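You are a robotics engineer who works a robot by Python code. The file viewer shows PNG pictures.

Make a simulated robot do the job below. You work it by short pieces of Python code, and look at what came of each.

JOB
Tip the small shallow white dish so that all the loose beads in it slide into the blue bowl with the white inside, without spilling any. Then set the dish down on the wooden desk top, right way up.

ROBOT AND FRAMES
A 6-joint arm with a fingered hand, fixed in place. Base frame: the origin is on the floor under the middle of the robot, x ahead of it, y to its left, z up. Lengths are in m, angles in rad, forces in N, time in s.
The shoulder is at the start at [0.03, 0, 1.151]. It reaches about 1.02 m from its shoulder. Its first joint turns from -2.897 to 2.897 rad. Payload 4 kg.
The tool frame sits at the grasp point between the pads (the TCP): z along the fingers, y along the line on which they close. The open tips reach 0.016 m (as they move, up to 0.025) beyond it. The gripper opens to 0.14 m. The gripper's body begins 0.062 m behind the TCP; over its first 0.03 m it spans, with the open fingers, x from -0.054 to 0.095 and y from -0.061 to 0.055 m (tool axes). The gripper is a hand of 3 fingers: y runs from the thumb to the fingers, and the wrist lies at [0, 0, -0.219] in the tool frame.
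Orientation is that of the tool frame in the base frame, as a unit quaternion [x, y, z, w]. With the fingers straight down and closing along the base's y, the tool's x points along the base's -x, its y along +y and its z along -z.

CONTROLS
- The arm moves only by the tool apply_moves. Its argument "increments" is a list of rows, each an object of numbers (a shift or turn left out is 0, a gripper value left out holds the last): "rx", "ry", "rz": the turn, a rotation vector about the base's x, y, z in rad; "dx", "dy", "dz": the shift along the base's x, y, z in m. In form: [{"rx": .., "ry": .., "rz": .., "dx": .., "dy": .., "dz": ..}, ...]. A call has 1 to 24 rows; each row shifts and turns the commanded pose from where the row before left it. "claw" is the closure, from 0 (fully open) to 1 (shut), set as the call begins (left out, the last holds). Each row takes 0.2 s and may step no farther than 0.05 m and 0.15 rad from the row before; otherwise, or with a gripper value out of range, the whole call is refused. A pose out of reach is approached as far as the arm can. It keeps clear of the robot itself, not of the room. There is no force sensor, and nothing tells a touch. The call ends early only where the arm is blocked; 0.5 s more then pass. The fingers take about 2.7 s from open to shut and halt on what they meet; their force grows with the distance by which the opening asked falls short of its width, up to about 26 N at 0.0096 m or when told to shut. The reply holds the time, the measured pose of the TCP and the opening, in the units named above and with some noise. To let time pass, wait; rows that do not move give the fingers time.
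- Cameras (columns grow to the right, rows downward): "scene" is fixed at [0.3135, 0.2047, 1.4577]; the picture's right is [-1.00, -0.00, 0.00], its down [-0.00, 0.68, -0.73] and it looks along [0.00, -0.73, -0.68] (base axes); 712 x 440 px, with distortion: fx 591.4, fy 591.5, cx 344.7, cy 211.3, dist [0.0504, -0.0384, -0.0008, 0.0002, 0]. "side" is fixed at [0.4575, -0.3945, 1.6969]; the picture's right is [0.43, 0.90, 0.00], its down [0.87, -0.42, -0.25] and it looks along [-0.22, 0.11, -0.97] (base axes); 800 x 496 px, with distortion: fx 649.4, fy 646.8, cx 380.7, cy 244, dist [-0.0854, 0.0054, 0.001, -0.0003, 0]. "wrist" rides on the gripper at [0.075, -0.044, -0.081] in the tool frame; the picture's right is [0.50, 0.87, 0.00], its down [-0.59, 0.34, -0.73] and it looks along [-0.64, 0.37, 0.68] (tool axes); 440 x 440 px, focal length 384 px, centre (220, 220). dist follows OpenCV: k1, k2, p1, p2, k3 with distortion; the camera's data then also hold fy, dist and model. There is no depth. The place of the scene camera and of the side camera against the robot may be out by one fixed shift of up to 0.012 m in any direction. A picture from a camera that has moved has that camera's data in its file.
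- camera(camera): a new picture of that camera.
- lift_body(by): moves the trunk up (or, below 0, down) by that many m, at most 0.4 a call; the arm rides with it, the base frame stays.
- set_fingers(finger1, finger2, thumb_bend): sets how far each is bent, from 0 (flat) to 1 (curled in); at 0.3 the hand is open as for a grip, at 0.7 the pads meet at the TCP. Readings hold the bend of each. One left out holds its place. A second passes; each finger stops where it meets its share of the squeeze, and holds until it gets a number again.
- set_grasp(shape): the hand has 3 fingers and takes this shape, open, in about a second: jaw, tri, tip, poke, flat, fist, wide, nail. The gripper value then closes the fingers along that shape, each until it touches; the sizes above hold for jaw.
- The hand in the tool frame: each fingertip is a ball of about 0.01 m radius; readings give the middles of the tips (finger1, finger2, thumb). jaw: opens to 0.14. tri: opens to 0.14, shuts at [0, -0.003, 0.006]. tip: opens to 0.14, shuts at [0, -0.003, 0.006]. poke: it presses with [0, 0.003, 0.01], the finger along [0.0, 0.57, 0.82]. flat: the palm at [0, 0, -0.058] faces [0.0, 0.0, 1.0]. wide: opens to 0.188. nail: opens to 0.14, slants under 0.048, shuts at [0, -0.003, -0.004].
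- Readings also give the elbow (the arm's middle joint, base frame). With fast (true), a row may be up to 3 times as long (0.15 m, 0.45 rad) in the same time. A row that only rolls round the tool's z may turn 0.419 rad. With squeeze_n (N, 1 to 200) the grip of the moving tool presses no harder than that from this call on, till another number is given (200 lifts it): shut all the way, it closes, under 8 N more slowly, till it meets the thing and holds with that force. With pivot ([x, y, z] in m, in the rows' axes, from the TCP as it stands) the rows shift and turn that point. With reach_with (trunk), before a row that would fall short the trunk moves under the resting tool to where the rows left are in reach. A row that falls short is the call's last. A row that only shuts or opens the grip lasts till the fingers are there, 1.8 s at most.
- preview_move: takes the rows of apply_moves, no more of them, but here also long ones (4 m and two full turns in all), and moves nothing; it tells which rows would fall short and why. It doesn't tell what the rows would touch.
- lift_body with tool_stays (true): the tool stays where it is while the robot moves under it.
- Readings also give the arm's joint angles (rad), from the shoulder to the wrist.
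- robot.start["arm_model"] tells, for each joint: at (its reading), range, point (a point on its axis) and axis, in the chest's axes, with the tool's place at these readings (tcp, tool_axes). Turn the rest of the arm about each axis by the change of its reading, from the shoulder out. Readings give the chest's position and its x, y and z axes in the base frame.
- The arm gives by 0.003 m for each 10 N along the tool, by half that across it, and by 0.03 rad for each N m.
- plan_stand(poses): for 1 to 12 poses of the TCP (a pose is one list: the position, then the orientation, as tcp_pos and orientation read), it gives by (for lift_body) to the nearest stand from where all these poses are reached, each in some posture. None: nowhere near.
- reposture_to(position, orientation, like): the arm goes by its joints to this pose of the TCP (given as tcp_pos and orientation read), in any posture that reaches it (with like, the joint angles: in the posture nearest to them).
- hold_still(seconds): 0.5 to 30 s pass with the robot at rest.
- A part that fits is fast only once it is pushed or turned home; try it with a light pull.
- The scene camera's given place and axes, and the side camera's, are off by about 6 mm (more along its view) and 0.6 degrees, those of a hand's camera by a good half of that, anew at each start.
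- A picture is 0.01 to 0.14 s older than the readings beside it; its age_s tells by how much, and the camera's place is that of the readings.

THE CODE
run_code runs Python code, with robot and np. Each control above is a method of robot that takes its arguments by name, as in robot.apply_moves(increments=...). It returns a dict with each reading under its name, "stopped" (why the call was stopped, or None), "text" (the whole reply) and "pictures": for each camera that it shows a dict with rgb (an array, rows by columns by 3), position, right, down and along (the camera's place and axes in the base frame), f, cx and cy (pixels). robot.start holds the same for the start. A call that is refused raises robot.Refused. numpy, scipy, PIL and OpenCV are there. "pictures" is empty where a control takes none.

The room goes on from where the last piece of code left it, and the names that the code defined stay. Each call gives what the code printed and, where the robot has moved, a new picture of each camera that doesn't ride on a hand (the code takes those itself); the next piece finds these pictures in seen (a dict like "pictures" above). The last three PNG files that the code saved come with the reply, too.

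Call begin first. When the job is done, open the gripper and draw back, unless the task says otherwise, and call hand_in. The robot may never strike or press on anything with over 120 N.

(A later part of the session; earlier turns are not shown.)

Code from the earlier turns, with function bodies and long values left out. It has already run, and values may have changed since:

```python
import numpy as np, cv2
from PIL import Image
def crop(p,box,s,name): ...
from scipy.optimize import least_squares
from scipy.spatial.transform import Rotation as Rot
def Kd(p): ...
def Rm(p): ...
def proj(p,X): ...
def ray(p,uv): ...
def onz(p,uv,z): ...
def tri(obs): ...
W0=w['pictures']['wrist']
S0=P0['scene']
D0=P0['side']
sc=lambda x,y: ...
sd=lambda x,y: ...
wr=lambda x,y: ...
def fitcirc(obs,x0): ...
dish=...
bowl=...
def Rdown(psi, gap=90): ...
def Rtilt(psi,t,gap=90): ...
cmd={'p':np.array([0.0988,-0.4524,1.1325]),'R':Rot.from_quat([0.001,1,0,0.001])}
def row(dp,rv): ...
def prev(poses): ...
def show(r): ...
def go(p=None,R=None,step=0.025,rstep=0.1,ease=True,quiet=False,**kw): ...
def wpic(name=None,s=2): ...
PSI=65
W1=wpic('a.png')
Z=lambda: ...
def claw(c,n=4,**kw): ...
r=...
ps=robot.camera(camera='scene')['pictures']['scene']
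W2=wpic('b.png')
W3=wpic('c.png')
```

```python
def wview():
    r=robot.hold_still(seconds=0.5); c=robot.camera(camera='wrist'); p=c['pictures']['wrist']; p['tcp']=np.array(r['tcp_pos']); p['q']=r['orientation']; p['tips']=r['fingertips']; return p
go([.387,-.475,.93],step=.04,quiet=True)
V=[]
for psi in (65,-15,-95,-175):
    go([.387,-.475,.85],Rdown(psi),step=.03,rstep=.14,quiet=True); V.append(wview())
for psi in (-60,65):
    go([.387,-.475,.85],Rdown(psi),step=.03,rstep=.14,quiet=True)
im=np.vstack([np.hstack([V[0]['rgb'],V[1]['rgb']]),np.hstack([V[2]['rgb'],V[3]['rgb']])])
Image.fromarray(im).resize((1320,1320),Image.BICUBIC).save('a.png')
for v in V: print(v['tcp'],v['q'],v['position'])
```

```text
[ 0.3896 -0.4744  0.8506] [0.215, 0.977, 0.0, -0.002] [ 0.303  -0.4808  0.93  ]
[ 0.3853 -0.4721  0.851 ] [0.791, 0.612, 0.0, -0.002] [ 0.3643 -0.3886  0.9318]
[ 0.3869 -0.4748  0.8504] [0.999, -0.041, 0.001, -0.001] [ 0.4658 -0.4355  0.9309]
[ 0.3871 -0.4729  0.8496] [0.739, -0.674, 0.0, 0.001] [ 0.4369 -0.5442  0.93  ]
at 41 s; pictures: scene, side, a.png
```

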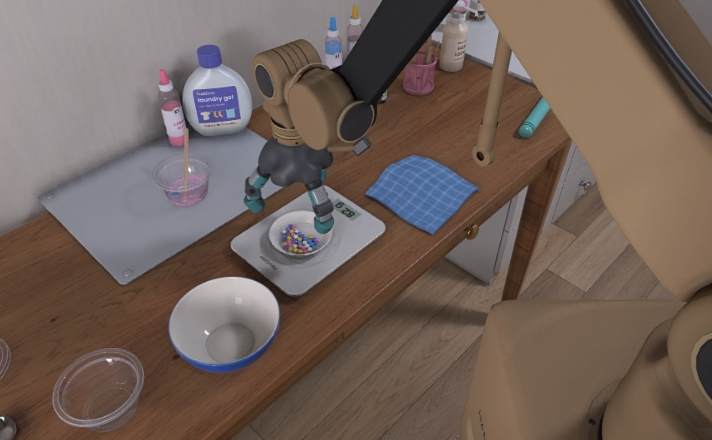

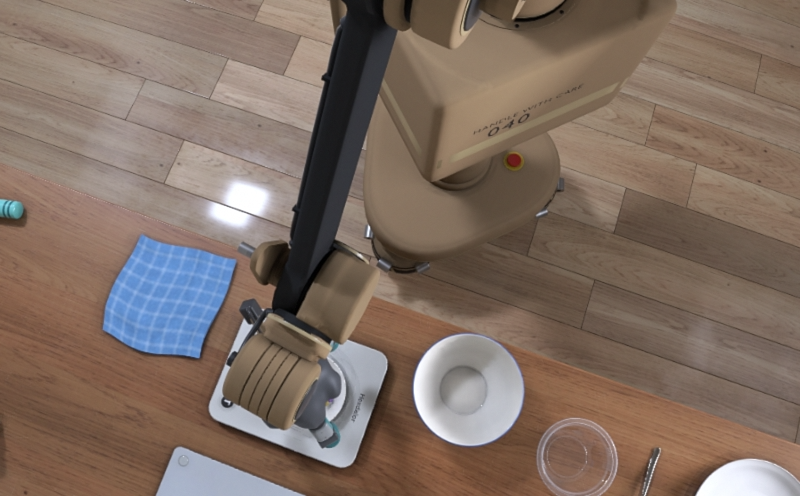

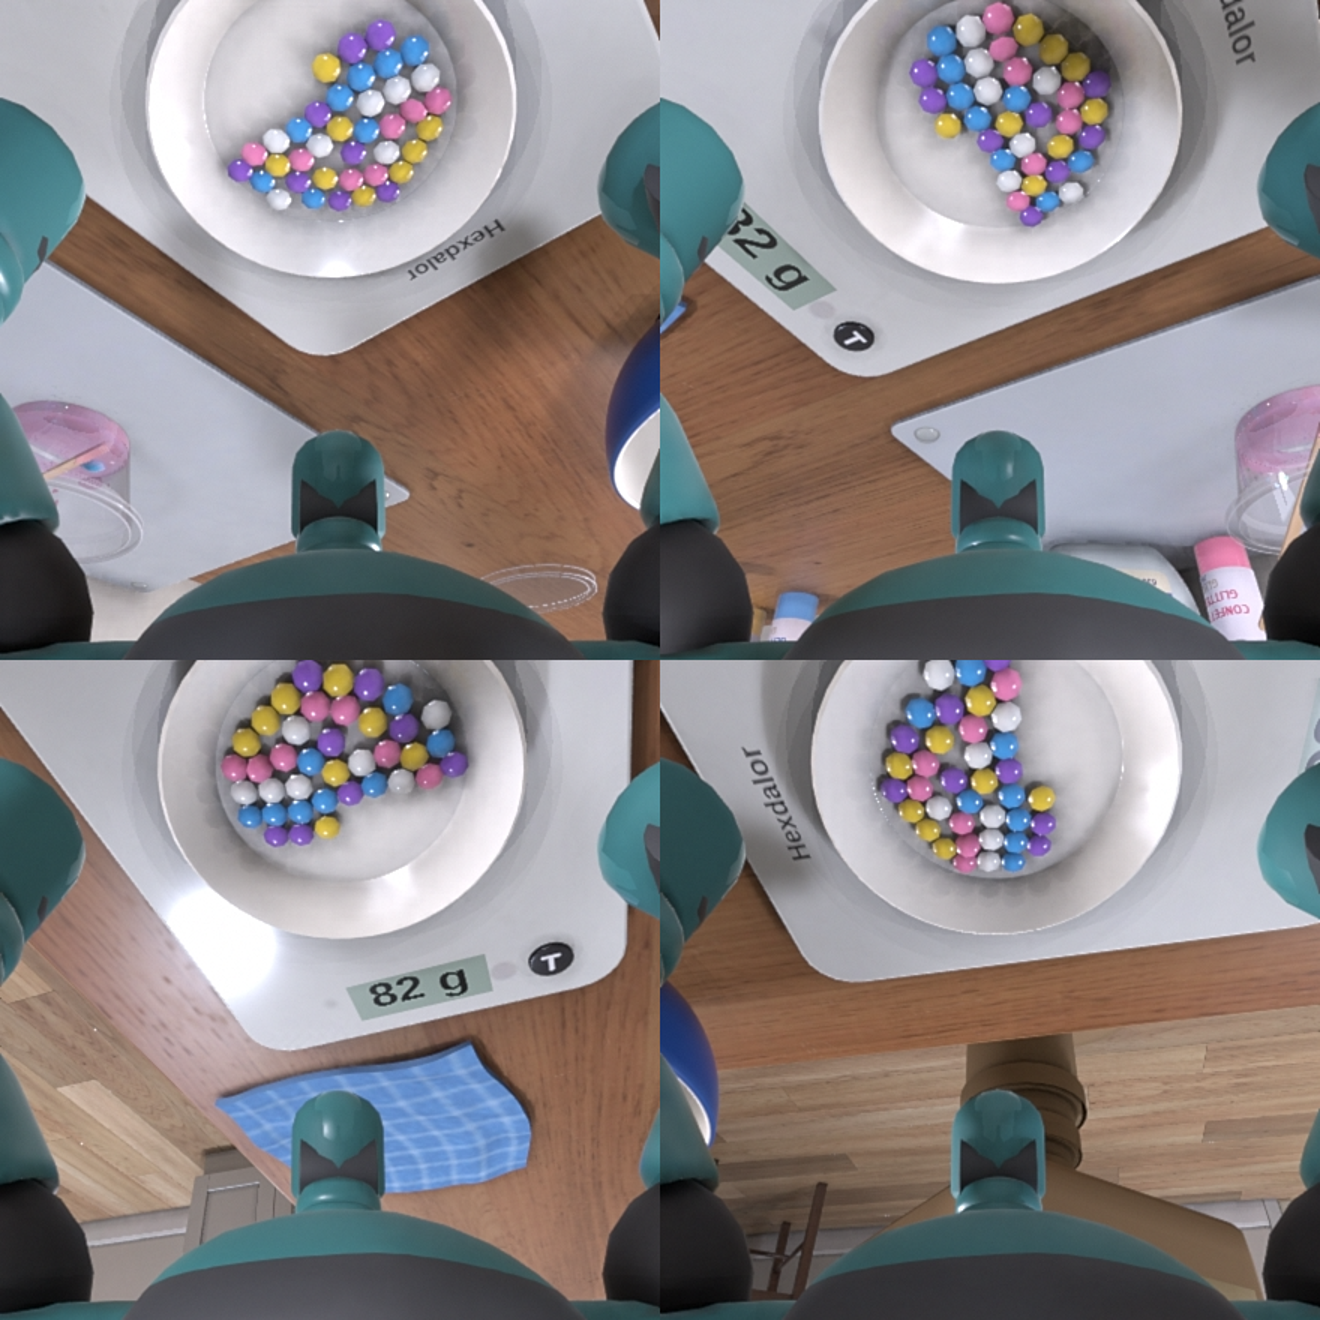

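```python
v_=lambda i,x,y:np.array([(x-660*(i%2))/1.5-.5,(y-660*(i//2))/1.5-.5])
cams={'V0':V[0],'V1':V[1],'V2':V[2],'V3':V[3],'W0':W0,'W1':W1,'W2':W2,'W3':W3,'S':S0,'D':D0}
pts={
'Y1':{'V0':v_(0,326,68),'V1':v_(1,947,125),'V2':v_(2,327,828),'V3':v_(3,1041,798),'W1':wr(418,166),'W2':wr(441,214),'W0':wr(214,267),'S':sc(643,305),'D':sd(341,272)},
'P1':{'V0':v_(0,240,170),'V1':v_(1,1031,215),'V2':v_(2,454,765),'W1':wr(344,249),'W2':wr(338,321),'W0':wr(164,287),'S':sc(563,265),'D':sd(322,364)},
'B1':{'V0':v_(0,415,50),'V1':v_(1,941,40),'V2':v_(2,250,816),'V3':v_(3,1014,861),'W1':wr(491,152),'W2':wr(544,195),'D':sd(380,237)},
'P2':{'V0':v_(0,387,191),'V1':v_(1,1098,83),'V2':v_(2,307,675),'V3':v_(3,893,791),'W1':wr(474,267),'W2':wr(513,344),'D':sd(422,327)},
'T':{'V1':v_(1,854,337),'V2':v_(2,551,959),'W1':wr(75,73),'W0':wr(53,166),'S':sc(692,139),'D':sd(112,334)},
'riv':{'W1':wr(482,587),'W3':wr(163,467),'W0':wr(185,498),'S':np.array([127,273])},
'riv2':{'V1':v_(1,927,434),'S':sc(597,39),'D':np.array([183,460])},
'knot':{'W1':wr(584,651),'W3':wr(330,561)},
}
dishp={'S':dish[0][1],'D':dish[1][1],'W0':dish[2][1],
 'W1':[wr(*a) for a in [(271,210),(420,71),(575,205),(425,345)]],
 'W2':[wr(*a) for a in [(232,258),(445,84),(662,255),(450,441)]],
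 'V0':[v_(0,*a) for a in [(146,100),(516,95),(335,277)]],'V1':[v_(1,*a) for a in [(819,112),(1182,112),(1003,283)]],
 'V2':[v_(2,*a) for a in [(159,768),(526,765),(340,938)]],'V3':[v_(3,*a) for a in [(812,762),(1182,760),(997,935)]]}
bowlp={'S':bowl[0][1][:3],'D':bowl[1][1],'W0':[wr(306,485),wr(486,487),wr(397,543)],'W3':[wr(*a) for a in [(220,215),(716,205),(470,431)]],'W1':[wr(692,520),wr(820,593)]}
def corr(p,e):
    M=Rm(p); q=dict(p); q['position']=p['position']+e[:3]@M
    M2=Rot.from_rotvec(e[3:]).as_matrix()@M; q['right'],q['down'],q['along']=M2; return q
names=list(pts); X0=np.array([tri([(cams[c],uv) for c,uv in pts[n].items()])[0] for n in names])
wk=[c for c in cams if c not in 'SD']
th=np.linspace(0,2*np.pi,721)
def circ(c): return np.c_[c[0]+c[3]*np.cos(th),c[1]+c[3]*np.sin(th),np.full(len(th),c[2])]
def cres(p,c,uvs):
    U=proj(p,circ(c)); out=[]
    for uv in uvs:
        i=np.argmin(np.linalg.norm(U[:-1]-uv,axis=1)); t=U[i+1]-U[i-1 if i else -2]; t/=np.linalg.norm(t); d=uv-U[i]; out.append(d[0]*t[1]-d[1]*t[0])
    return out
def unpack(x):
    C={}
    for c in cams:
        if c=='S': C[c]=corr(cams[c],x[6:12])
        elif c=='D': C[c]=corr(cams[c],x[12:18])
        else: i=wk.index(c); C[c]=corr(corr(cams[c],x[0:6]),x[26+6*i:32+6*i])
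    return C,x[18:22],x[22:26],x[26+6*len(wk):].reshape(-1,3)
def f(x):
    C,dc,bc,X=unpack(x); r=[]
    for n,Xi in zip(names,X):
        for c,uv in pts[n].items(): r+=list((proj(C[c],Xi)[0]-uv)/.6)
    for c,u in dishp.items(): r+=list(np.array(cres(C[c],dc,u))/.7)
    for c,u in bowlp.items(): r+=list(np.array(cres(C[c],bc,u))/.9)
    r+=list(x[0:3]/.002)+list(x[3:6]/.004)+list(x[6:9]/.008)+list(x[9:12]/.008)+list(x[12:15]/.008)+list(x[15:18]/.008)
    r+=list((x[26:26+6*len(wk)].reshape(-1,6)/np.array([.0007]*3+[.002]*3)).ravel())
    return np.array(r)
x0=np.r_[np.zeros(18),.387,-.475,.778,.0516,.478,-.279,.81,.074,np.zeros(6*len(wk)),X0.ravel()]
s=least_squares(f,x0,x_scale=.001); C,dc,bc,X=unpack(s.x)
sig=np.sqrt(np.diag(np.linalg.inv(s.jac.T@s.jac)))
print(s.cost,len(s.fun),np.abs(s.fun).max()); print('wrist',s.x[:6].round(4),'S',s.x[6:12].round(4),'D',s.x[12:18].round(4))
print('dish',dc.round(4),sig[18:22].round(4)); print('bowl',bc.round(4),sig[22:26].round(4)); print(dict(zip(names,X.round(4).tolist())))
EW,ES,ED=s.x[:6],s.x[6:12],s.x[12:18]
def overlay(p,curves,name,sc_=2,box=None):
    im=cv2.resize(p['rgb'],None,fx=sc_,fy=sc_,interpolation=cv2.INTER_CUBIC)
    for Xc in curves:
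        for u in proj(p,Xc): 
            if np.all(np.abs(u)<3000): cv2.circle(im,tuple(int(round(a)) for a in (u+.5)*sc_-.5),1,(255,0,0),-1)
    if box: im=im[box[1]*sc_:box[3]*sc_,box[0]*sc_:box[2]*sc_]
    if name: Image.fromarray(im).save(name)
    return im
R_=Rot.from_quat(V[0]['q']); ph=np.linspace(0,2*np.pi,40)
balls=[]
for t in V[0]['tips']:
    c=V[0]['tcp']+R_.apply(t); pw=corr(V[0],EW); d=c-pw['position']; d/=np.linalg.norm(d); a=np.cross(d,[0,0,1]); a/=np.linalg.norm(a); b=np.cross(d,a)
    balls.append(c+.01*(np.outer(np.cos(ph),a)+np.outer(np.sin(ph),b)))
overlay(corr(V[0],EW),[circ(dc)[::6]]+balls,'a.png');overlay(C['W2'],[circ(dc)[::6]],'b.png');overlay(C['W3'],[circ(bc)[::6]],'c.png');
```

```text
18.198106716710434 209 1.2671584939132428
wrist [-0.0019  0.0006  0.0007  0.0024  0.0008 -0.0007] S [-0.0027  0.0028 -0.0101 -0.002  -0.0021 -0.0094] D [-0.0013 -0.0017  0.0053 -0.0012  0.0029  0.009 ]
dish [ 0.388  -0.4743  0.7786  0.0516] [0.0004 0.0004 0.0022 0.0003]
bowl [ 0.4791 -0.2777  0.8108  0.0746] [0.0009 0.0008 0.0024 0.0004]
{'Y1': [0.3725, -0.477, 0.7658], 'P1': [0.4074, -0.502, 0.7657], 'B1': [0.3655, -0.4532, 0.7655], 'P2': [0.4114, -0.453, 0.7656], 'T': [0.3538, -0.587, 0.761], 'riv': [0.663, -0.4169, 0.7461], 'riv2': [0.4023, -0.6775, 0.7466], 'knot': [0.7488, -0.3307, 0.7424]}
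at 41 s; pictures: a.png, b.png, c.png
```

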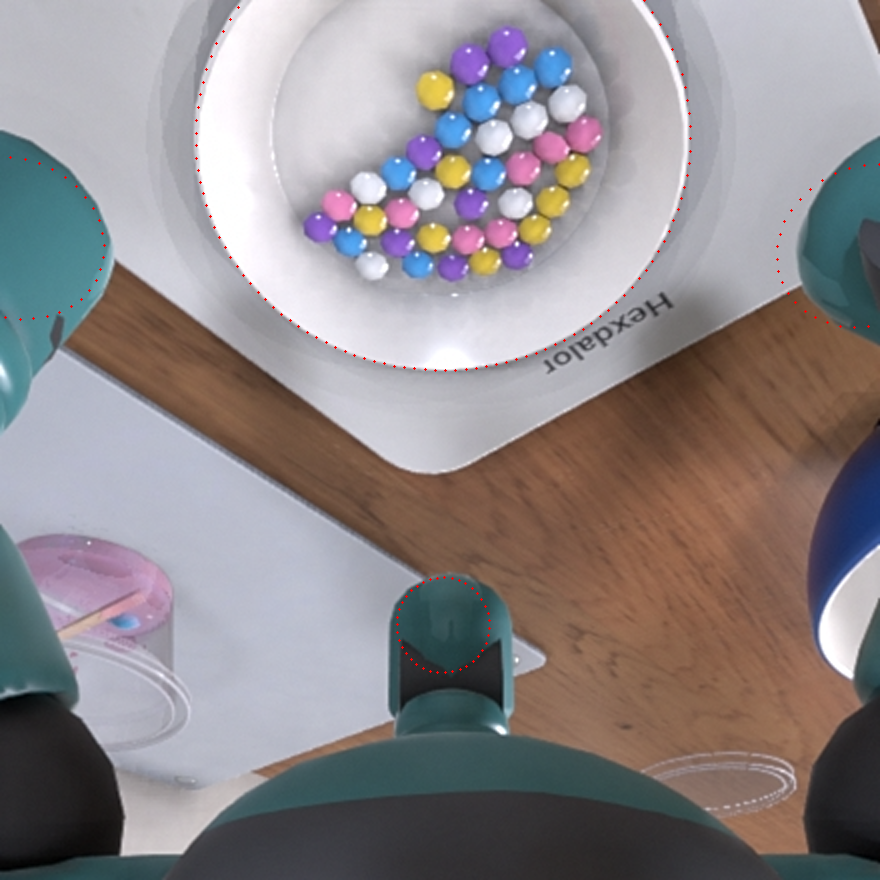

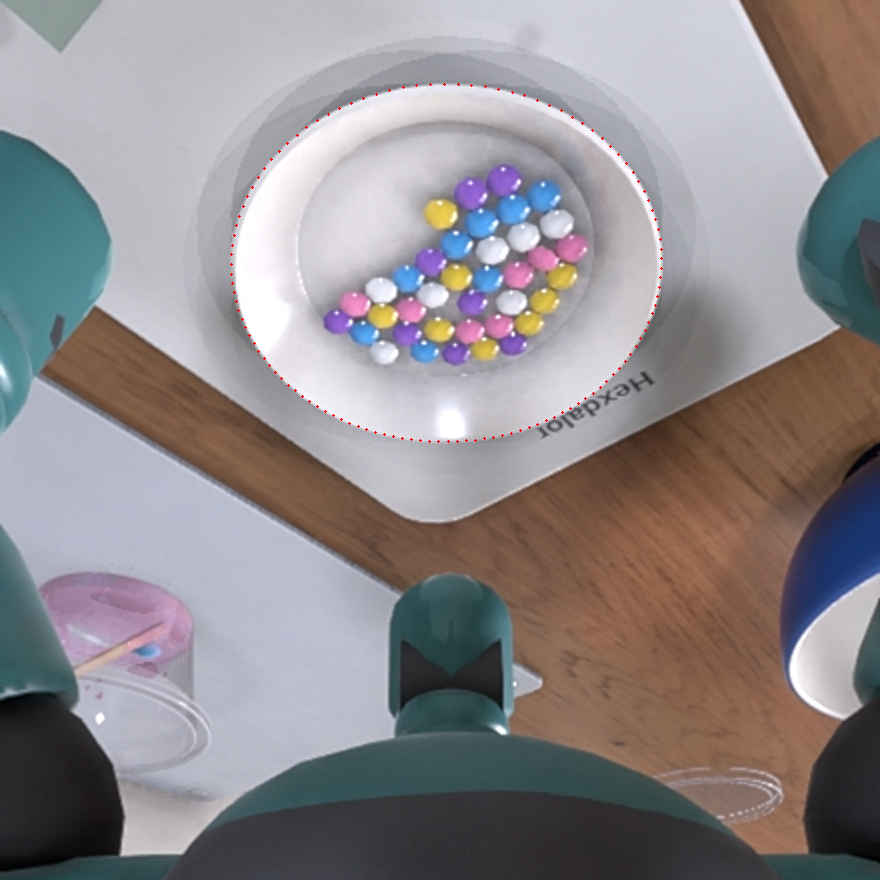

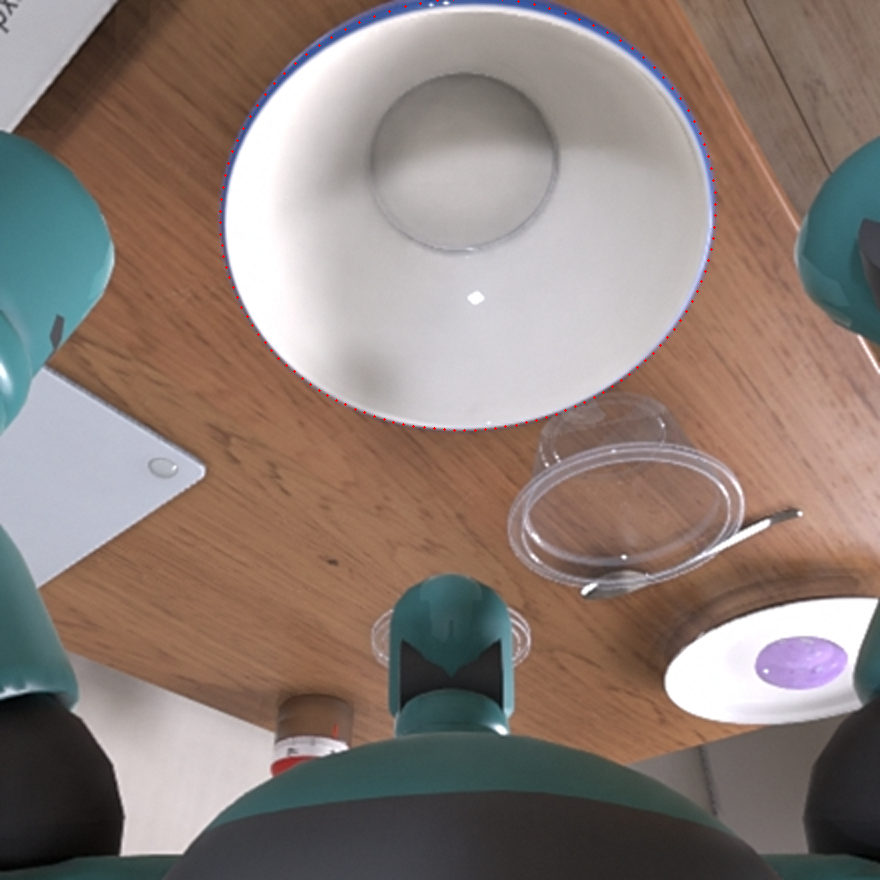

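```python
r=robot.lift_body(by=-0.09,tool_stays=True); show(r); print(r['chest position'])
print(r['text'])
dvec=np.array([np.cos(np.radians(PSI)),np.sin(np.radians(PSI)),0])
LIP=np.array([0,.0516,.0025])
def lipz(t): return np.interp(t,[0,10,20,30,40,55,70,80,90],[.842,.835,.829,.825,.822,.819,.818,.819,.826])
def pour_pose(t,back=.015,dz=0):
    R=Rtilt(PSI,t); L=np.array([bc[0],bc[1],lipz(t)+dz])-dvec*back
    return L-R.apply(LIP),R
# hand model as spheres (tool frame)
def model():
    S=[]
    for a in (30,150,270):
        u=np.array([np.cos(np.radians(a)),np.sin(np.radians(a)),0])
        P=[u*.062+[0,0,.0055],u*.073+[0,0,-.027],u*.045+[0,0,-.062]]
        for i in range(2):
            for s_ in np.linspace(0,1,8): S.append(np.r_[P[i]*(1-s_)+P[i+1]*s_,.0125])
    for a in np.linspace(0,2*np.pi,60):
        for z in np.linspace(-.062,-.109,8): S.append([.056*np.cos(a),.056*np.sin(a),z,0])
        for rr,z in [(.0516,.0025),(.046,.012),(.04,.022),(.03,.022),(.02,.022),(.01,.022)]: S.append([rr*np.cos(a),rr*np.sin(a),z,0])
    return np.array(S)
MS=model()
def clear(p,R):
    X=p+R.apply(MS[:,:3]); rr=np.hypot(X[:,0]-bc[0],X[:,1]-bc[1]); d=np.hypot(rr-.073,X[:,2]-.81)-MS[:,3]-.002
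    return d.min().round(4),MS[d.argmin()].round(3)
for t in range(0,91,10):
    p,R=pour_pose(t); print(t,p.round(3),clear(p,R))
print(prev([([dc[0],dc[1],.781],Rdown(PSI)),([dc[0],dc[1],.86],Rdown(PSI))]+[pour_pose(t) for t in range(0,91,10)])['text'])
```

```text
{'stopped': None, 'time': 43.0, 'tcp_pos': [0.3864, -0.473, 0.8513], 'orientation': [0.214, 0.977, 0.0, -0.003], 'width': 0.1045, 'bend': [0.4, 0.4, 0.4], 'fingertips': [[0.0535, 0.0305, 0.0049], [-0.0544, 0.0316, 0.0042], [0.0002, -0.0626, 0.0061]], 'joint angles': [0.925, 0.808, 0.0, 2.384, -0.003, 1.576, -2.063]}
[0.0003, -0.0015, 1.0636]
time: 43.0
tcp_pos: [0.3864, -0.473, 0.8513]
orientation: [0.214, 0.977, 0.0, -0.003]
width: 0.1045
shape: tri
bend: [0.4, 0.4, 0.4]
fingertips: [[0.0535, 0.0305, 0.0049], [-0.0544, 0.0316, 0.0042], [0.0002, -0.0626, 0.0061]]
joint angles: [0.925, 0.808, 0.0, 2.384, -0.003, 1.576, -2.063]
elbow: [0.1887, -0.2097, 1.3136]
trunk travel left (down, up): [-0.06, 0.53]
chest position: [0.0003, -0.0015, 1.0636]
chest axes: [[1.0, 0.0, -0.0002], [0.0, 1.0, 0.0002], [0.0002, -0.0002, 1.0]]
0 [ 0.451 -0.338  0.844] (np.float64(0.0105), array([ 0.008, -0.006,  0.022,  0.   ]))
10 [ 0.451 -0.337  0.846] (np.float64(0.0112), array([-0.039,  0.011,  0.022,  0.   ]))
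20 [ 0.453 -0.334  0.849] (np.float64(0.0103), array([-0.054,  0.031,  0.006,  0.012]))
30 [ 0.454 -0.331  0.853] (np.float64(0.01), array([0.054, 0.031, 0.006, 0.012]))
40 [ 0.457 -0.326  0.857] (np.float64(0.0106), array([-0.054,  0.031,  0.006,  0.012]))
50 [ 0.46  -0.32   0.861] (np.float64(0.0119), array([-0.054,  0.031,  0.006,  0.012]))
60 [ 0.463 -0.313  0.865] (np.float64(0.0135), array([0.054, 0.031, 0.006, 0.012]))
70 [ 0.466 -0.305  0.867] (np.float64(0.0152), array([0.054, 0.031, 0.006, 0.012]))
80 [ 0.47  -0.297  0.87 ] (np.float64(0.0158), array([ 0.063,  0.036, -0.027,  0.012]))
90 [ 0.474 -0.289  0.878] (np.float64(0.0101), array([-0.001,  0.056, -0.082,  0.   ]))
every row is in reach
fingertips at the last pose, as now bent (base frame): [[0.422, -0.269, 0.848], [0.519, -0.315, 0.848], [0.47, -0.293, 0.942]]
at 43 s; pictures: scene, side
```

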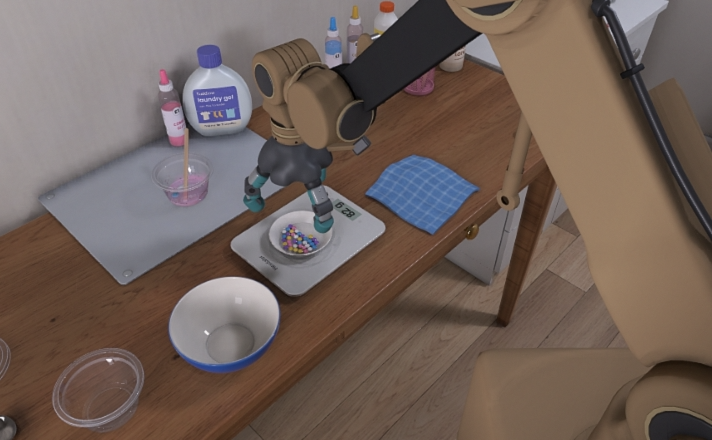

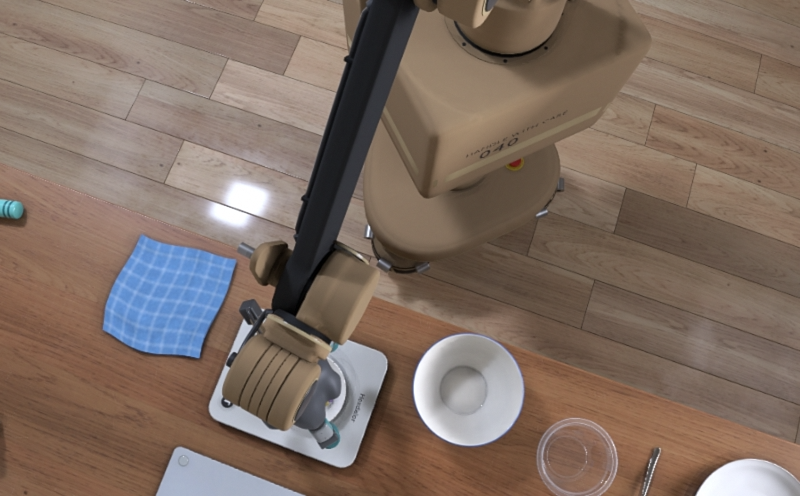

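```python
def path(poses,quiet=False,**kw):
    rows=[];p,R=cmd['p'],cmd['R']
    for q,Q in poses:
        rows.append(row(np.array(q)-p,(Q*R.inv()).as_rotvec()));p,R=np.array(q),Q
    for i in range(0,len(rows),24):
        r=robot.apply_moves(increments=rows[i:i+24],**kw)
        if r['stopped']:
            print('STOP',r['text']); cmd['p']=np.array(r['tcp_pos']); cmd['R']=Rot.from_quat(r['orientation']); return r
    cmd['p']=p;cmd['R']=R
    if not quiet: print('t',r['time'],'err',(np.array(r['tcp_pos'])-p).round(4),(Rot.from_quat(r['orientation'])*R.inv()).as_rotvec().round(4),r['joint angles'],r['width'])
    return r
go([dc[0],dc[1],.875],quiet=True)
go(*pour_pose(0,dz=.03))
for a in (0,20,40,60):
    r=path([pour_pose(t,dz=.03) for t in np.linspace(a,a+20,7)[1:]])
wpic('a.png');
```

```text
{'stopped': None, 'time': 46.2, 'tcp_pos': [0.4511, -0.3353, 0.8756], 'orientation': [0.215, 0.977, 0.0, -0.003], 'width': 0.1045, 'bend': [0.4, 0.4, 0.4], 'fingertips': [[0.0535, 0.0305, 0.0049], [-0.0544, 0.0316, 0.0042], [0.0002, -0.0626, 0.0061]], 'joint angles': [0.672, 0.658, 0.0, 2.442, -0.003, 1.576, -1.812]}
 err [0.0002 0.0028 0.0011] [0.0013 0.0059 0.0031]
t 47.7 err [-0.0002  0.0014 -0.0004] [ 0.0025 -0.0033  0.0029] [0.531, 0.653, 0.0, 2.491, -0.346, 1.538, -1.662] 0.1045
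t 49.3 err [0.0005 0.0022 0.0006] [-0.0021  0.0014  0.0026] [0.382, 0.719, 0.0, 2.564, -0.7, 1.606, -1.532] 0.1045
t 50.7 err [-0.0009 -0.0002  0.0009] [0.0038 0.001  0.0003] [0.267, 0.85, 0.0, 2.655, -1.037, 1.719, -1.487] 0.1045
t 52.3 err [-0.0005  0.0004 -0.0002] [0.0011 0.0006 0.0012] [0.187, 1.031, 0.0, 2.754, -1.391, 1.815, -1.527] 0.1045
at 52 s; pictures: scene, side, a.png
```

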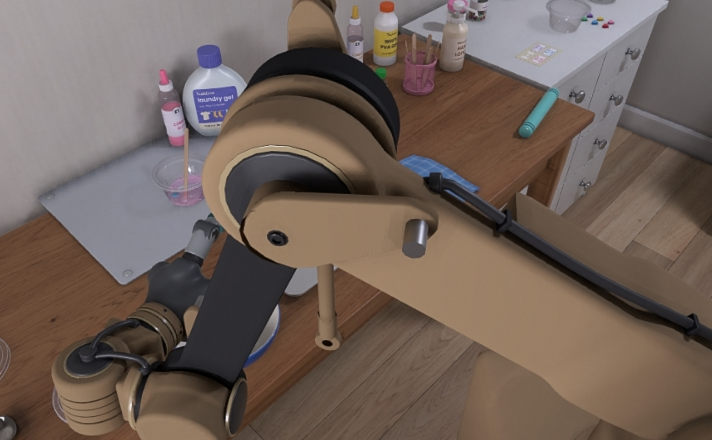

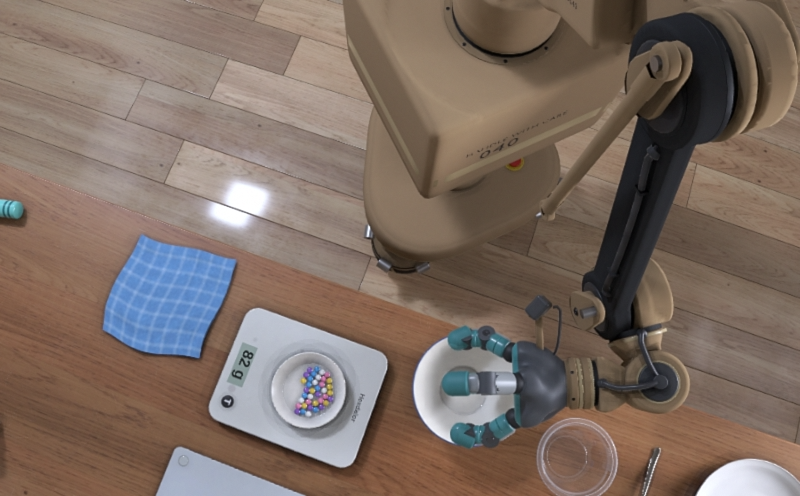

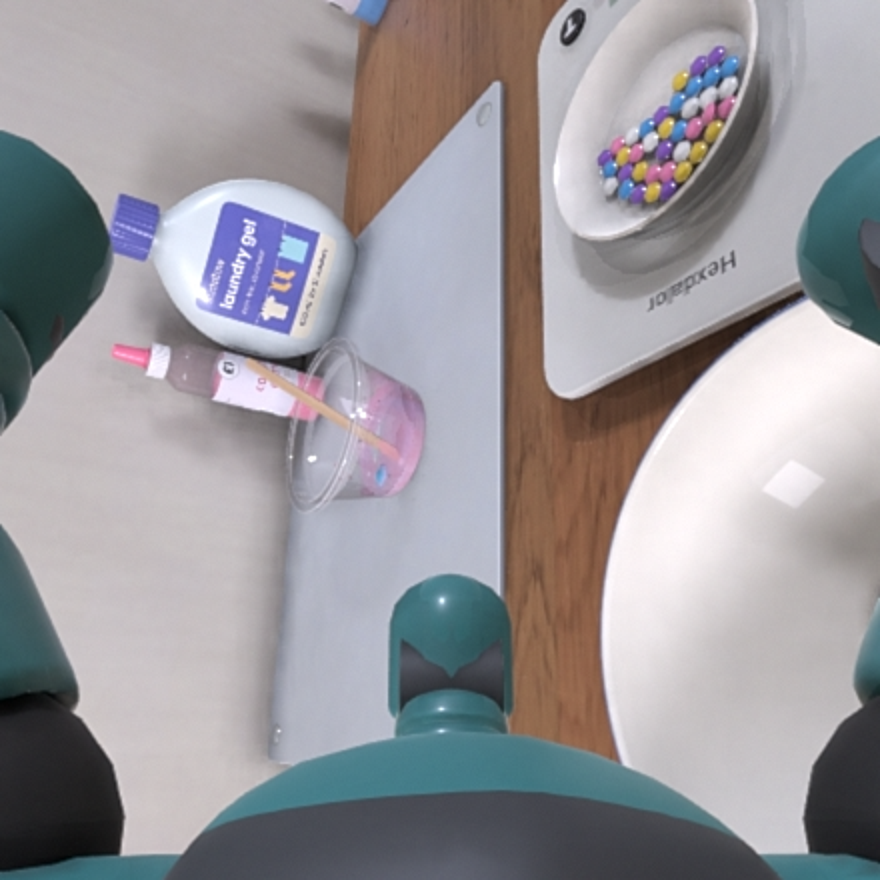

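```python
r=path([pour_pose(t,dz=.03) for t in np.linspace(80,0,21)[1:]])
go([dc[0],dc[1],.87],Rdown(PSI),quiet=True)
claw(0.1)
r=go([dc[0],dc[1],.805],step=.012)
def dish_in_tool(v):
    R=Rot.from_quat(v['q']); return R.inv().apply(dc[:3]-v['tcp']).round(4)
v=wview(); print(v['tcp'],dish_in_tool(v))
overlay(corr(v,EW),[circ(dc)[::6]],'a.png');
```

```text
t 56.7 err [-0.0001  0.0023  0.0013] [0.0004 0.002  0.0031] [0.674, 0.656, 0.0, 2.44, 0.0, 1.573, -1.808] 0.1045
{'stopped': None, 'time': 62.5, 'tcp_pos': [0.3879, -0.4721, 0.8066], 'orientation': [0.217, 0.976, 0.0, 0.0], 'width': 0.1259, 'bend': [0.34, 0.34, 0.34], 'fingertips': [[0.0626, 0.0371, 0.005], [-0.0628, 0.0366, 0.0048], [0.0001, -0.074, 0.0057]], 'joint angles': [0.922, 0.901, 0.0, 2.475, 0.0, 1.571, -2.058]}
 err [-0.0001  0.0022  0.0016] [ 0.      0.     -0.0012]
[ 0.3879 -0.4722  0.8067] [-0.0009 -0.0018  0.0281]
at 63 s; pictures: scene, side, a.png
```

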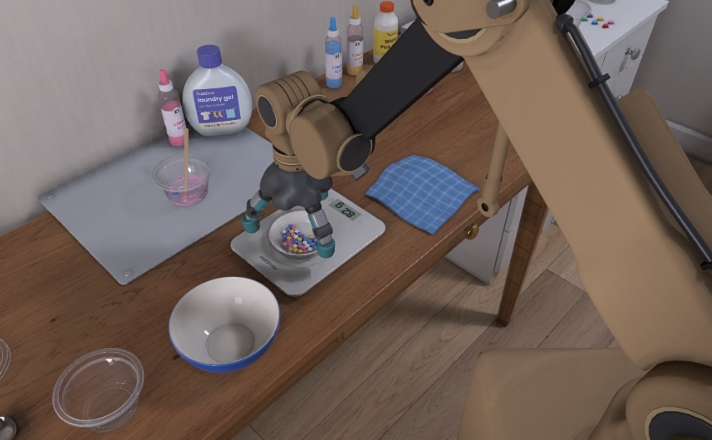

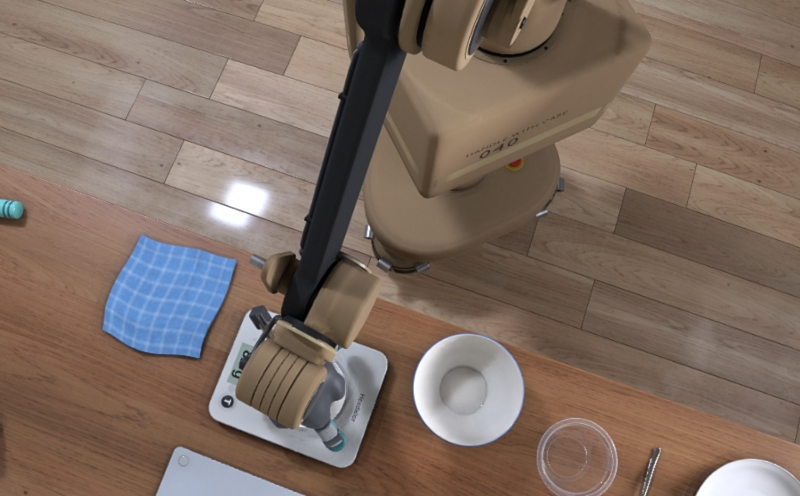

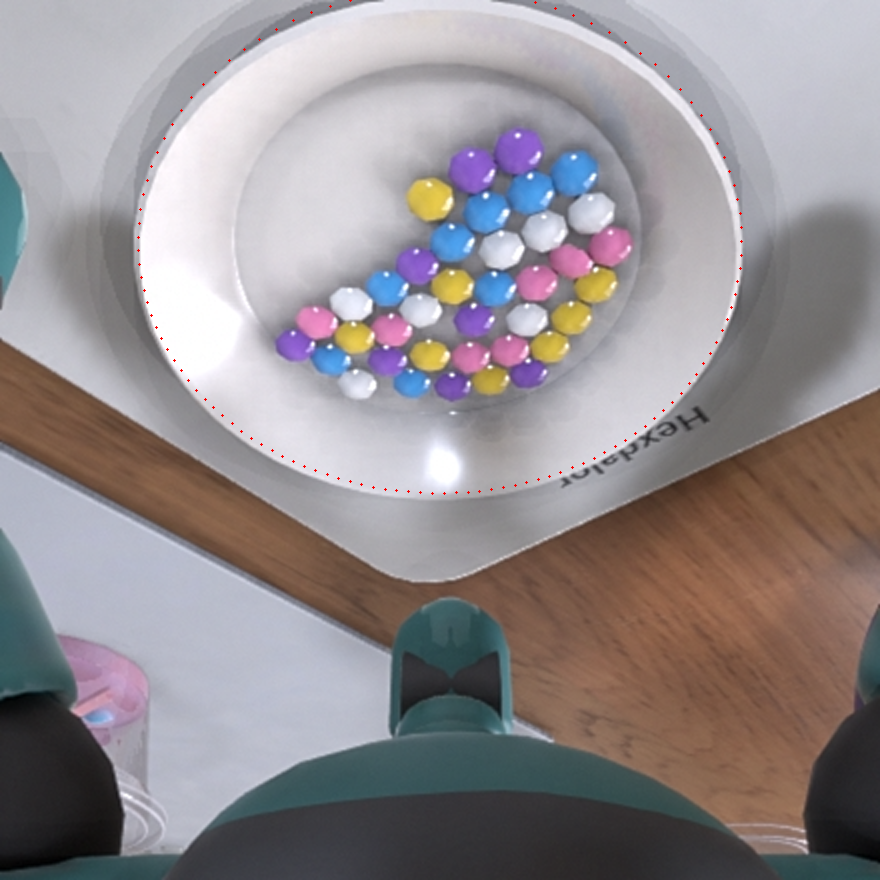

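```python
r=go([dc[0],dc[1]-.0018,.7805],step=.006)
v=wview(); print(v['tcp'],dish_in_tool(v))
overlay(corr(v,EW),[circ(dc)[::6]],'a.png')
ps=robot.camera(camera='scene')['pictures']['scene']
crop(ps,(220,160,390,300),6,'b.png')
```

```text
{'stopped': None, 'time': 64.7, 'tcp_pos': [0.3877, -0.4759, 0.7809], 'orientation': [0.217, 0.976, 0.0, 0.0], 'width': 0.1259, 'bend': [0.34, 0.34, 0.34], 'fingertips': [[0.0626, 0.0371, 0.005], [-0.0628, 0.0366, 0.0048], [0.0001, -0.074, 0.0057]], 'joint angles': [0.925, 0.956, 0.0, 2.517, 0.0, 1.573, -2.061]}
 err [-0.0003  0.0002  0.0004] [ 0.      0.     -0.0012]
[ 0.3877 -0.476   0.7809] [0.0005 0.0017 0.0023]
at 65 s; pictures: scene, side, a.png, b.png
```

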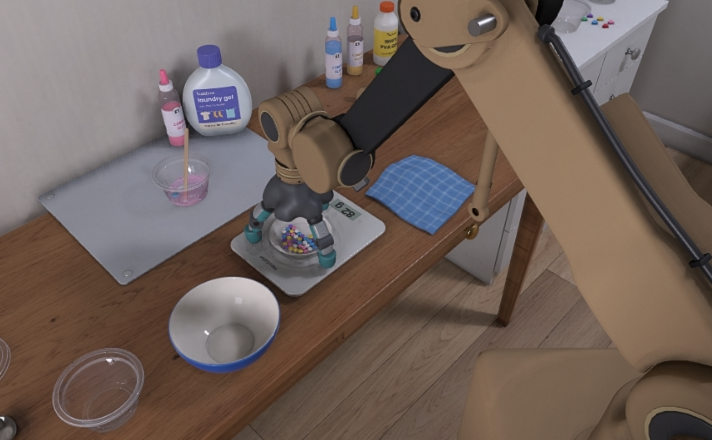

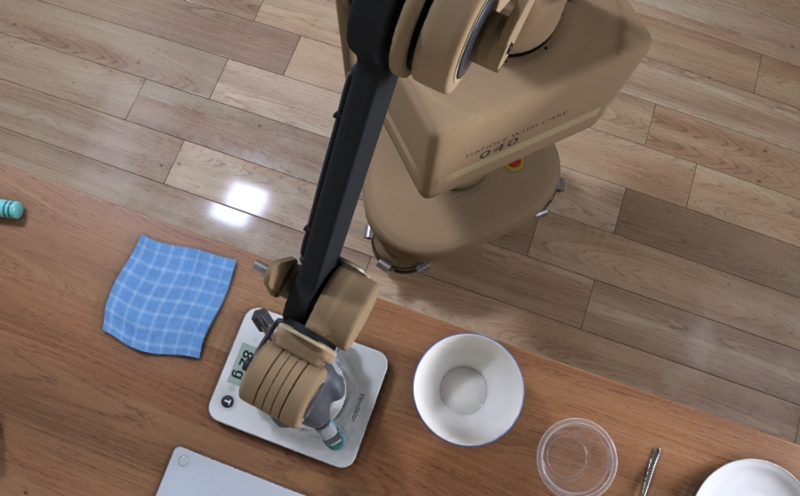

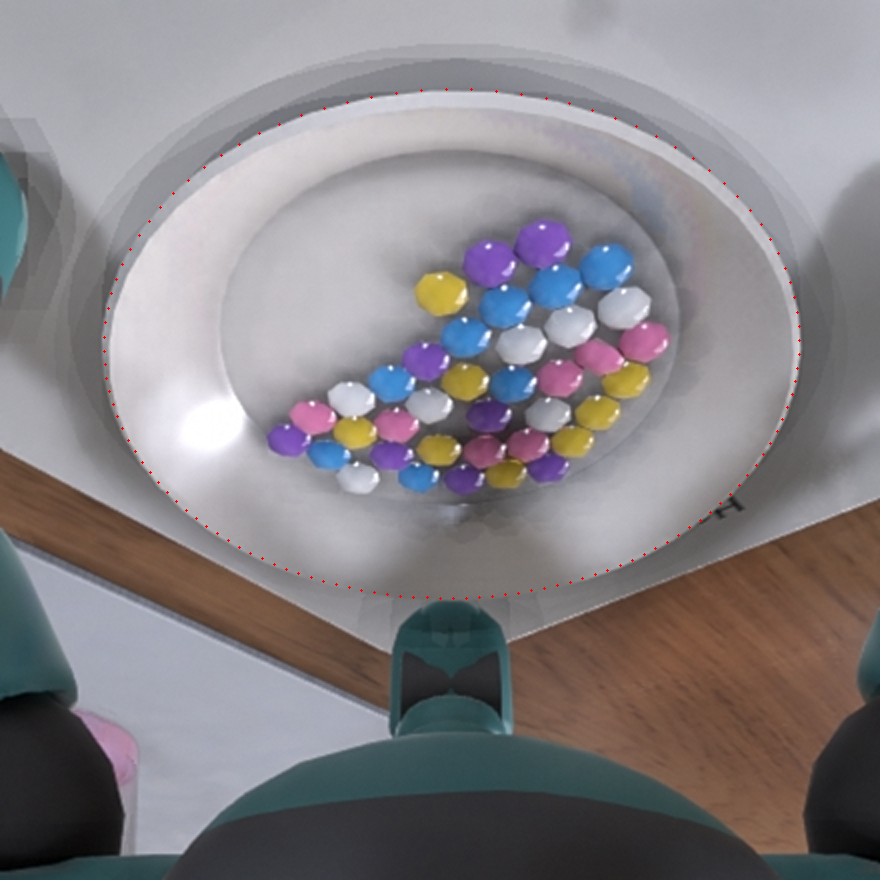

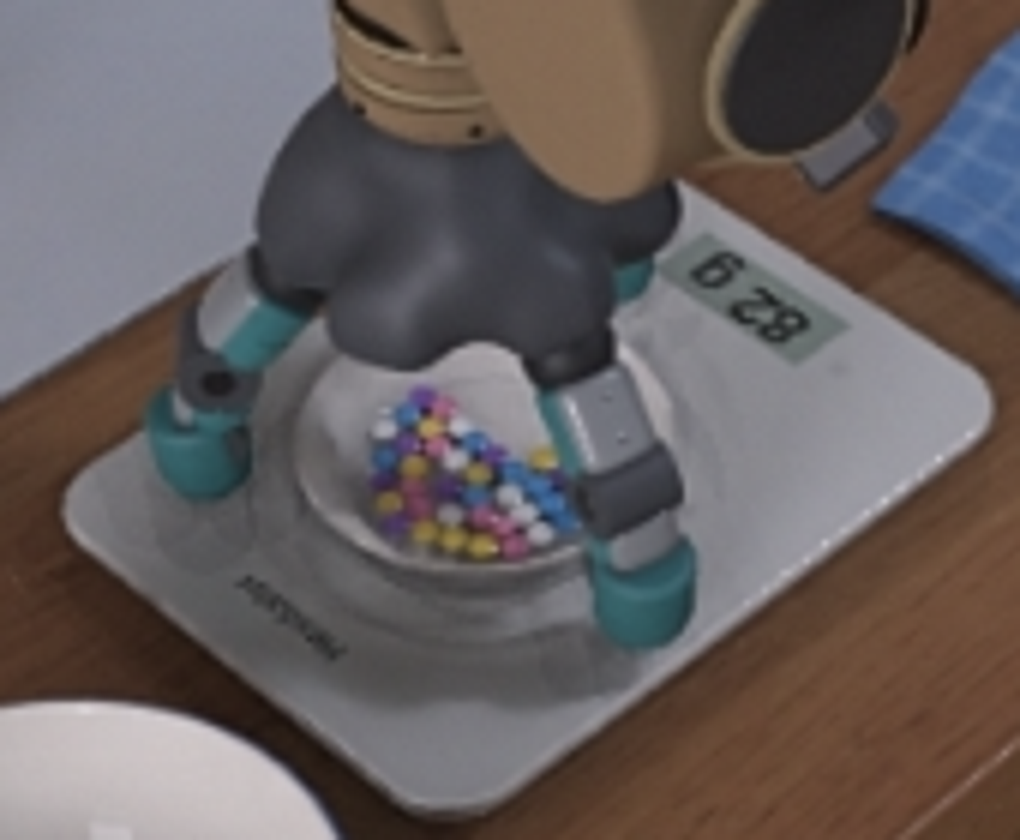

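```python
r=go([dc[0]+.0002,dc[1]-.0005,.7807],step=.006)
r=claw(0.19,n=4,squeeze_n=7); show(r)
Vpre=wview()
r=claw(1.0,n=10,squeeze_n=7); show(r); print(r['text'])
v=wview(); print(v['tcp'],dish_in_tool(v),v['tips'])
overlay(corr(v,EW),[circ(dc)[::6]],'a.png')
ps=robot.camera(camera='scene')['pictures']['scene']
crop(ps,(220,160,390,300),6,'b.png')
```

```text
{'stopped': None, 'time': 65.9, 'tcp_pos': [0.3872, -0.4731, 0.7801], 'orientation': [0.217, 0.976, 0.0, 0.0], 'width': 0.1259, 'bend': [0.34, 0.34, 0.34], 'fingertips': [[0.0626, 0.0371, 0.005], [-0.0628, 0.0366, 0.0048], [0.0001, -0.074, 0.0057]], 'joint angles': [0.925, 0.956, 0.0, 2.52, 0.0, 1.573, -2.059]}
 err [-0.001   0.0017 -0.0006] [ 0.      0.     -0.0012]
{'stopped': None, 'time': 67.2, 'tcp_pos': [0.3872, -0.4731, 0.7801], 'orientation': [0.217, 0.976, 0.0, 0.0], 'width': 0.112, 'bend': [0.38, 0.38, 0.38], 'fingertips': [[0.0571, 0.0337, 0.0056], [-0.0579, 0.0324, 0.0061], [-0.0001, -0.0667, 0.0049]], 'joint angles': [0.925, 0.956, 0.0, 2.52, 0.0, 1.573, -2.059]}
{'stopped': None, 'time': 70.7, 'tcp_pos': [0.3873, -0.4732, 0.7798], 'orientation': [0.217, 0.976, 0.0, 0.0], 'width': 0.0956, 'bend': [0.43, 0.42, 0.43], 'fingertips': [[0.0498, 0.0289, 0.0059], [-0.0524, 0.03, 0.0057], [-0.0003, -0.0579, 0.0057]], 'joint angles': [0.925, 0.956, 0.0, 2.52, 0.0, 1.573, -2.059]}
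time: 70.7
tcp_pos: [0.3873, -0.4732, 0.7798]
orientation: [0.217, 0.976, 0.0, 0.0]
width: 0.0956
shape: tri
bend: [0.43, 0.42, 0.43]
fingertips: [[0.0498, 0.0289, 0.0059], [-0.0524, 0.03, 0.0057], [-0.0003, -0.0579, 0.0057]]
joint angles: [0.925, 0.956, 0.0, 2.52, 0.0, 1.573, -2.059]
elbow: [0.2119, -0.2365, 1.2734]
joints allow a turn about the tool's z of: [5.061, -0.873]
trunk travel left (down, up): [-0.06, 0.53]
chest position: [0.0003, -0.0015, 1.0635]
chest axes: [[1.0, 0.0, -0.0002], [0.0, 1.0, 0.0002], [0.0002, -0.0002, 1.0]]
[ 0.3873 -0.4732  0.7798] [-0.0011 -0.0007  0.0012] [[0.0498, 0.0289, 0.0059], [-0.0524, 0.03, 0.0057], [-0.0003, -0.0579, 0.0057]]
at 71 s; pictures: scene, side, a.png, b.png
```

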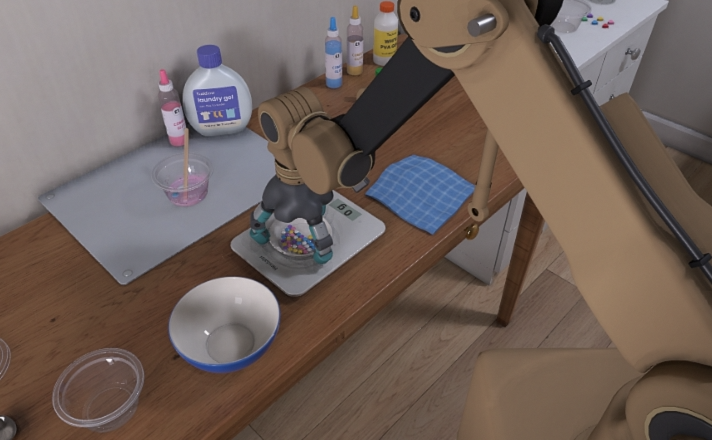

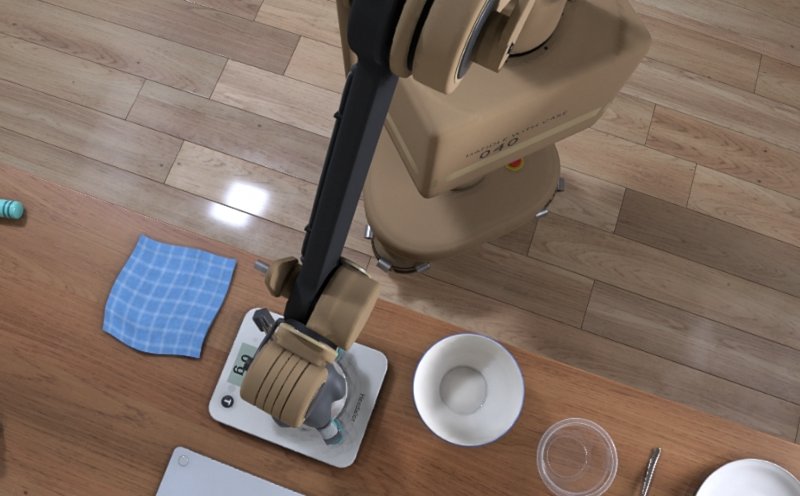

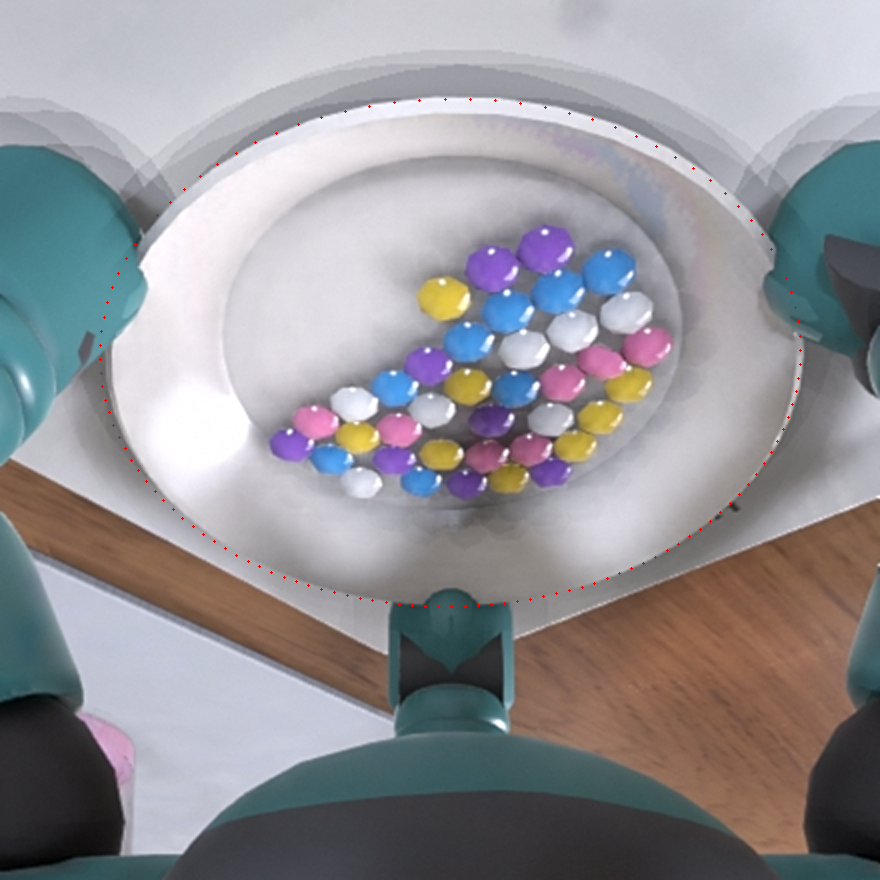

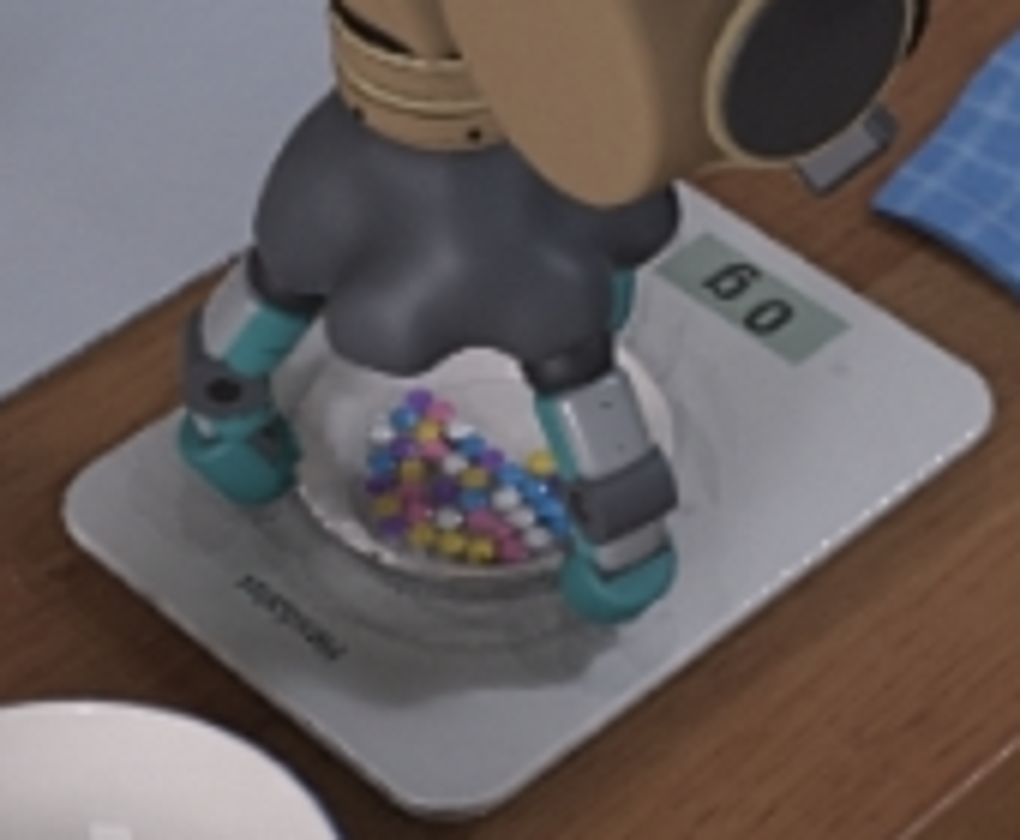

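```python
G0=v
DT=Rot.from_quat(v['q']).inv().apply(circ(dc)-v['tcp'])
def held(v,name=None):
    X=v['tcp']+Rot.from_quat(v['q']).apply(DT[::6]); return overlay(corr(v,EW),[X],name)
r=go([dc[0],dc[1],.796],step=.004)
v1=wview(); held(v1,'a.png')
robot.hold_still(seconds=5)
v2=wview(); held(v2,'b.png'); print(v1['tips'],v2['tips'])
def shift(a,b,box=(120,100,350,255)):
    g=lambda p:cv2.cvtColor(p['rgb'],cv2.COLOR_RGB2GRAY).astype(np.float32)[box[1]:box[3],box[0]:box[2]]
    return np.round(cv2.phaseCorrelate(g(a),g(b),cv2.createHanningWindow((box[2]-box[0],box[3]-box[1]),cv2.CV_32F))[0],2)
print(shift(G0,v1),shift(v1,v2))
```

```text
{'stopped': None, 'time': 72.9, 'tcp_pos': [0.3855, -0.4744, 0.7968], 'orientation': [0.217, 0.976, 0.0, 0.0], 'width': 0.0806, 'bend': [0.48, 0.47, 0.46], 'fingertips': [[0.0425, 0.0245, 0.0044], [-0.0445, 0.0258, 0.0049], [-0.0004, -0.0517, 0.0053]], 'joint angles': [0.927, 0.92, 0.0, 2.491, 0.0, 1.573, -2.061]}
 err [-0.0025 -0.0001  0.0008] [ 0.      0.     -0.0012]
[[0.0425, 0.0245, 0.0044], [-0.0445, 0.0258, 0.0049], [-0.0004, -0.0517, 0.0053]] [[0.043, 0.0256, 0.0045], [-0.0445, 0.0258, 0.0049], [-0.0004, -0.0517, 0.0053]]
[17.67 36.87] [1.58 0.18]
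at 79 s; pictures: scene, side, a.png, b.png
```

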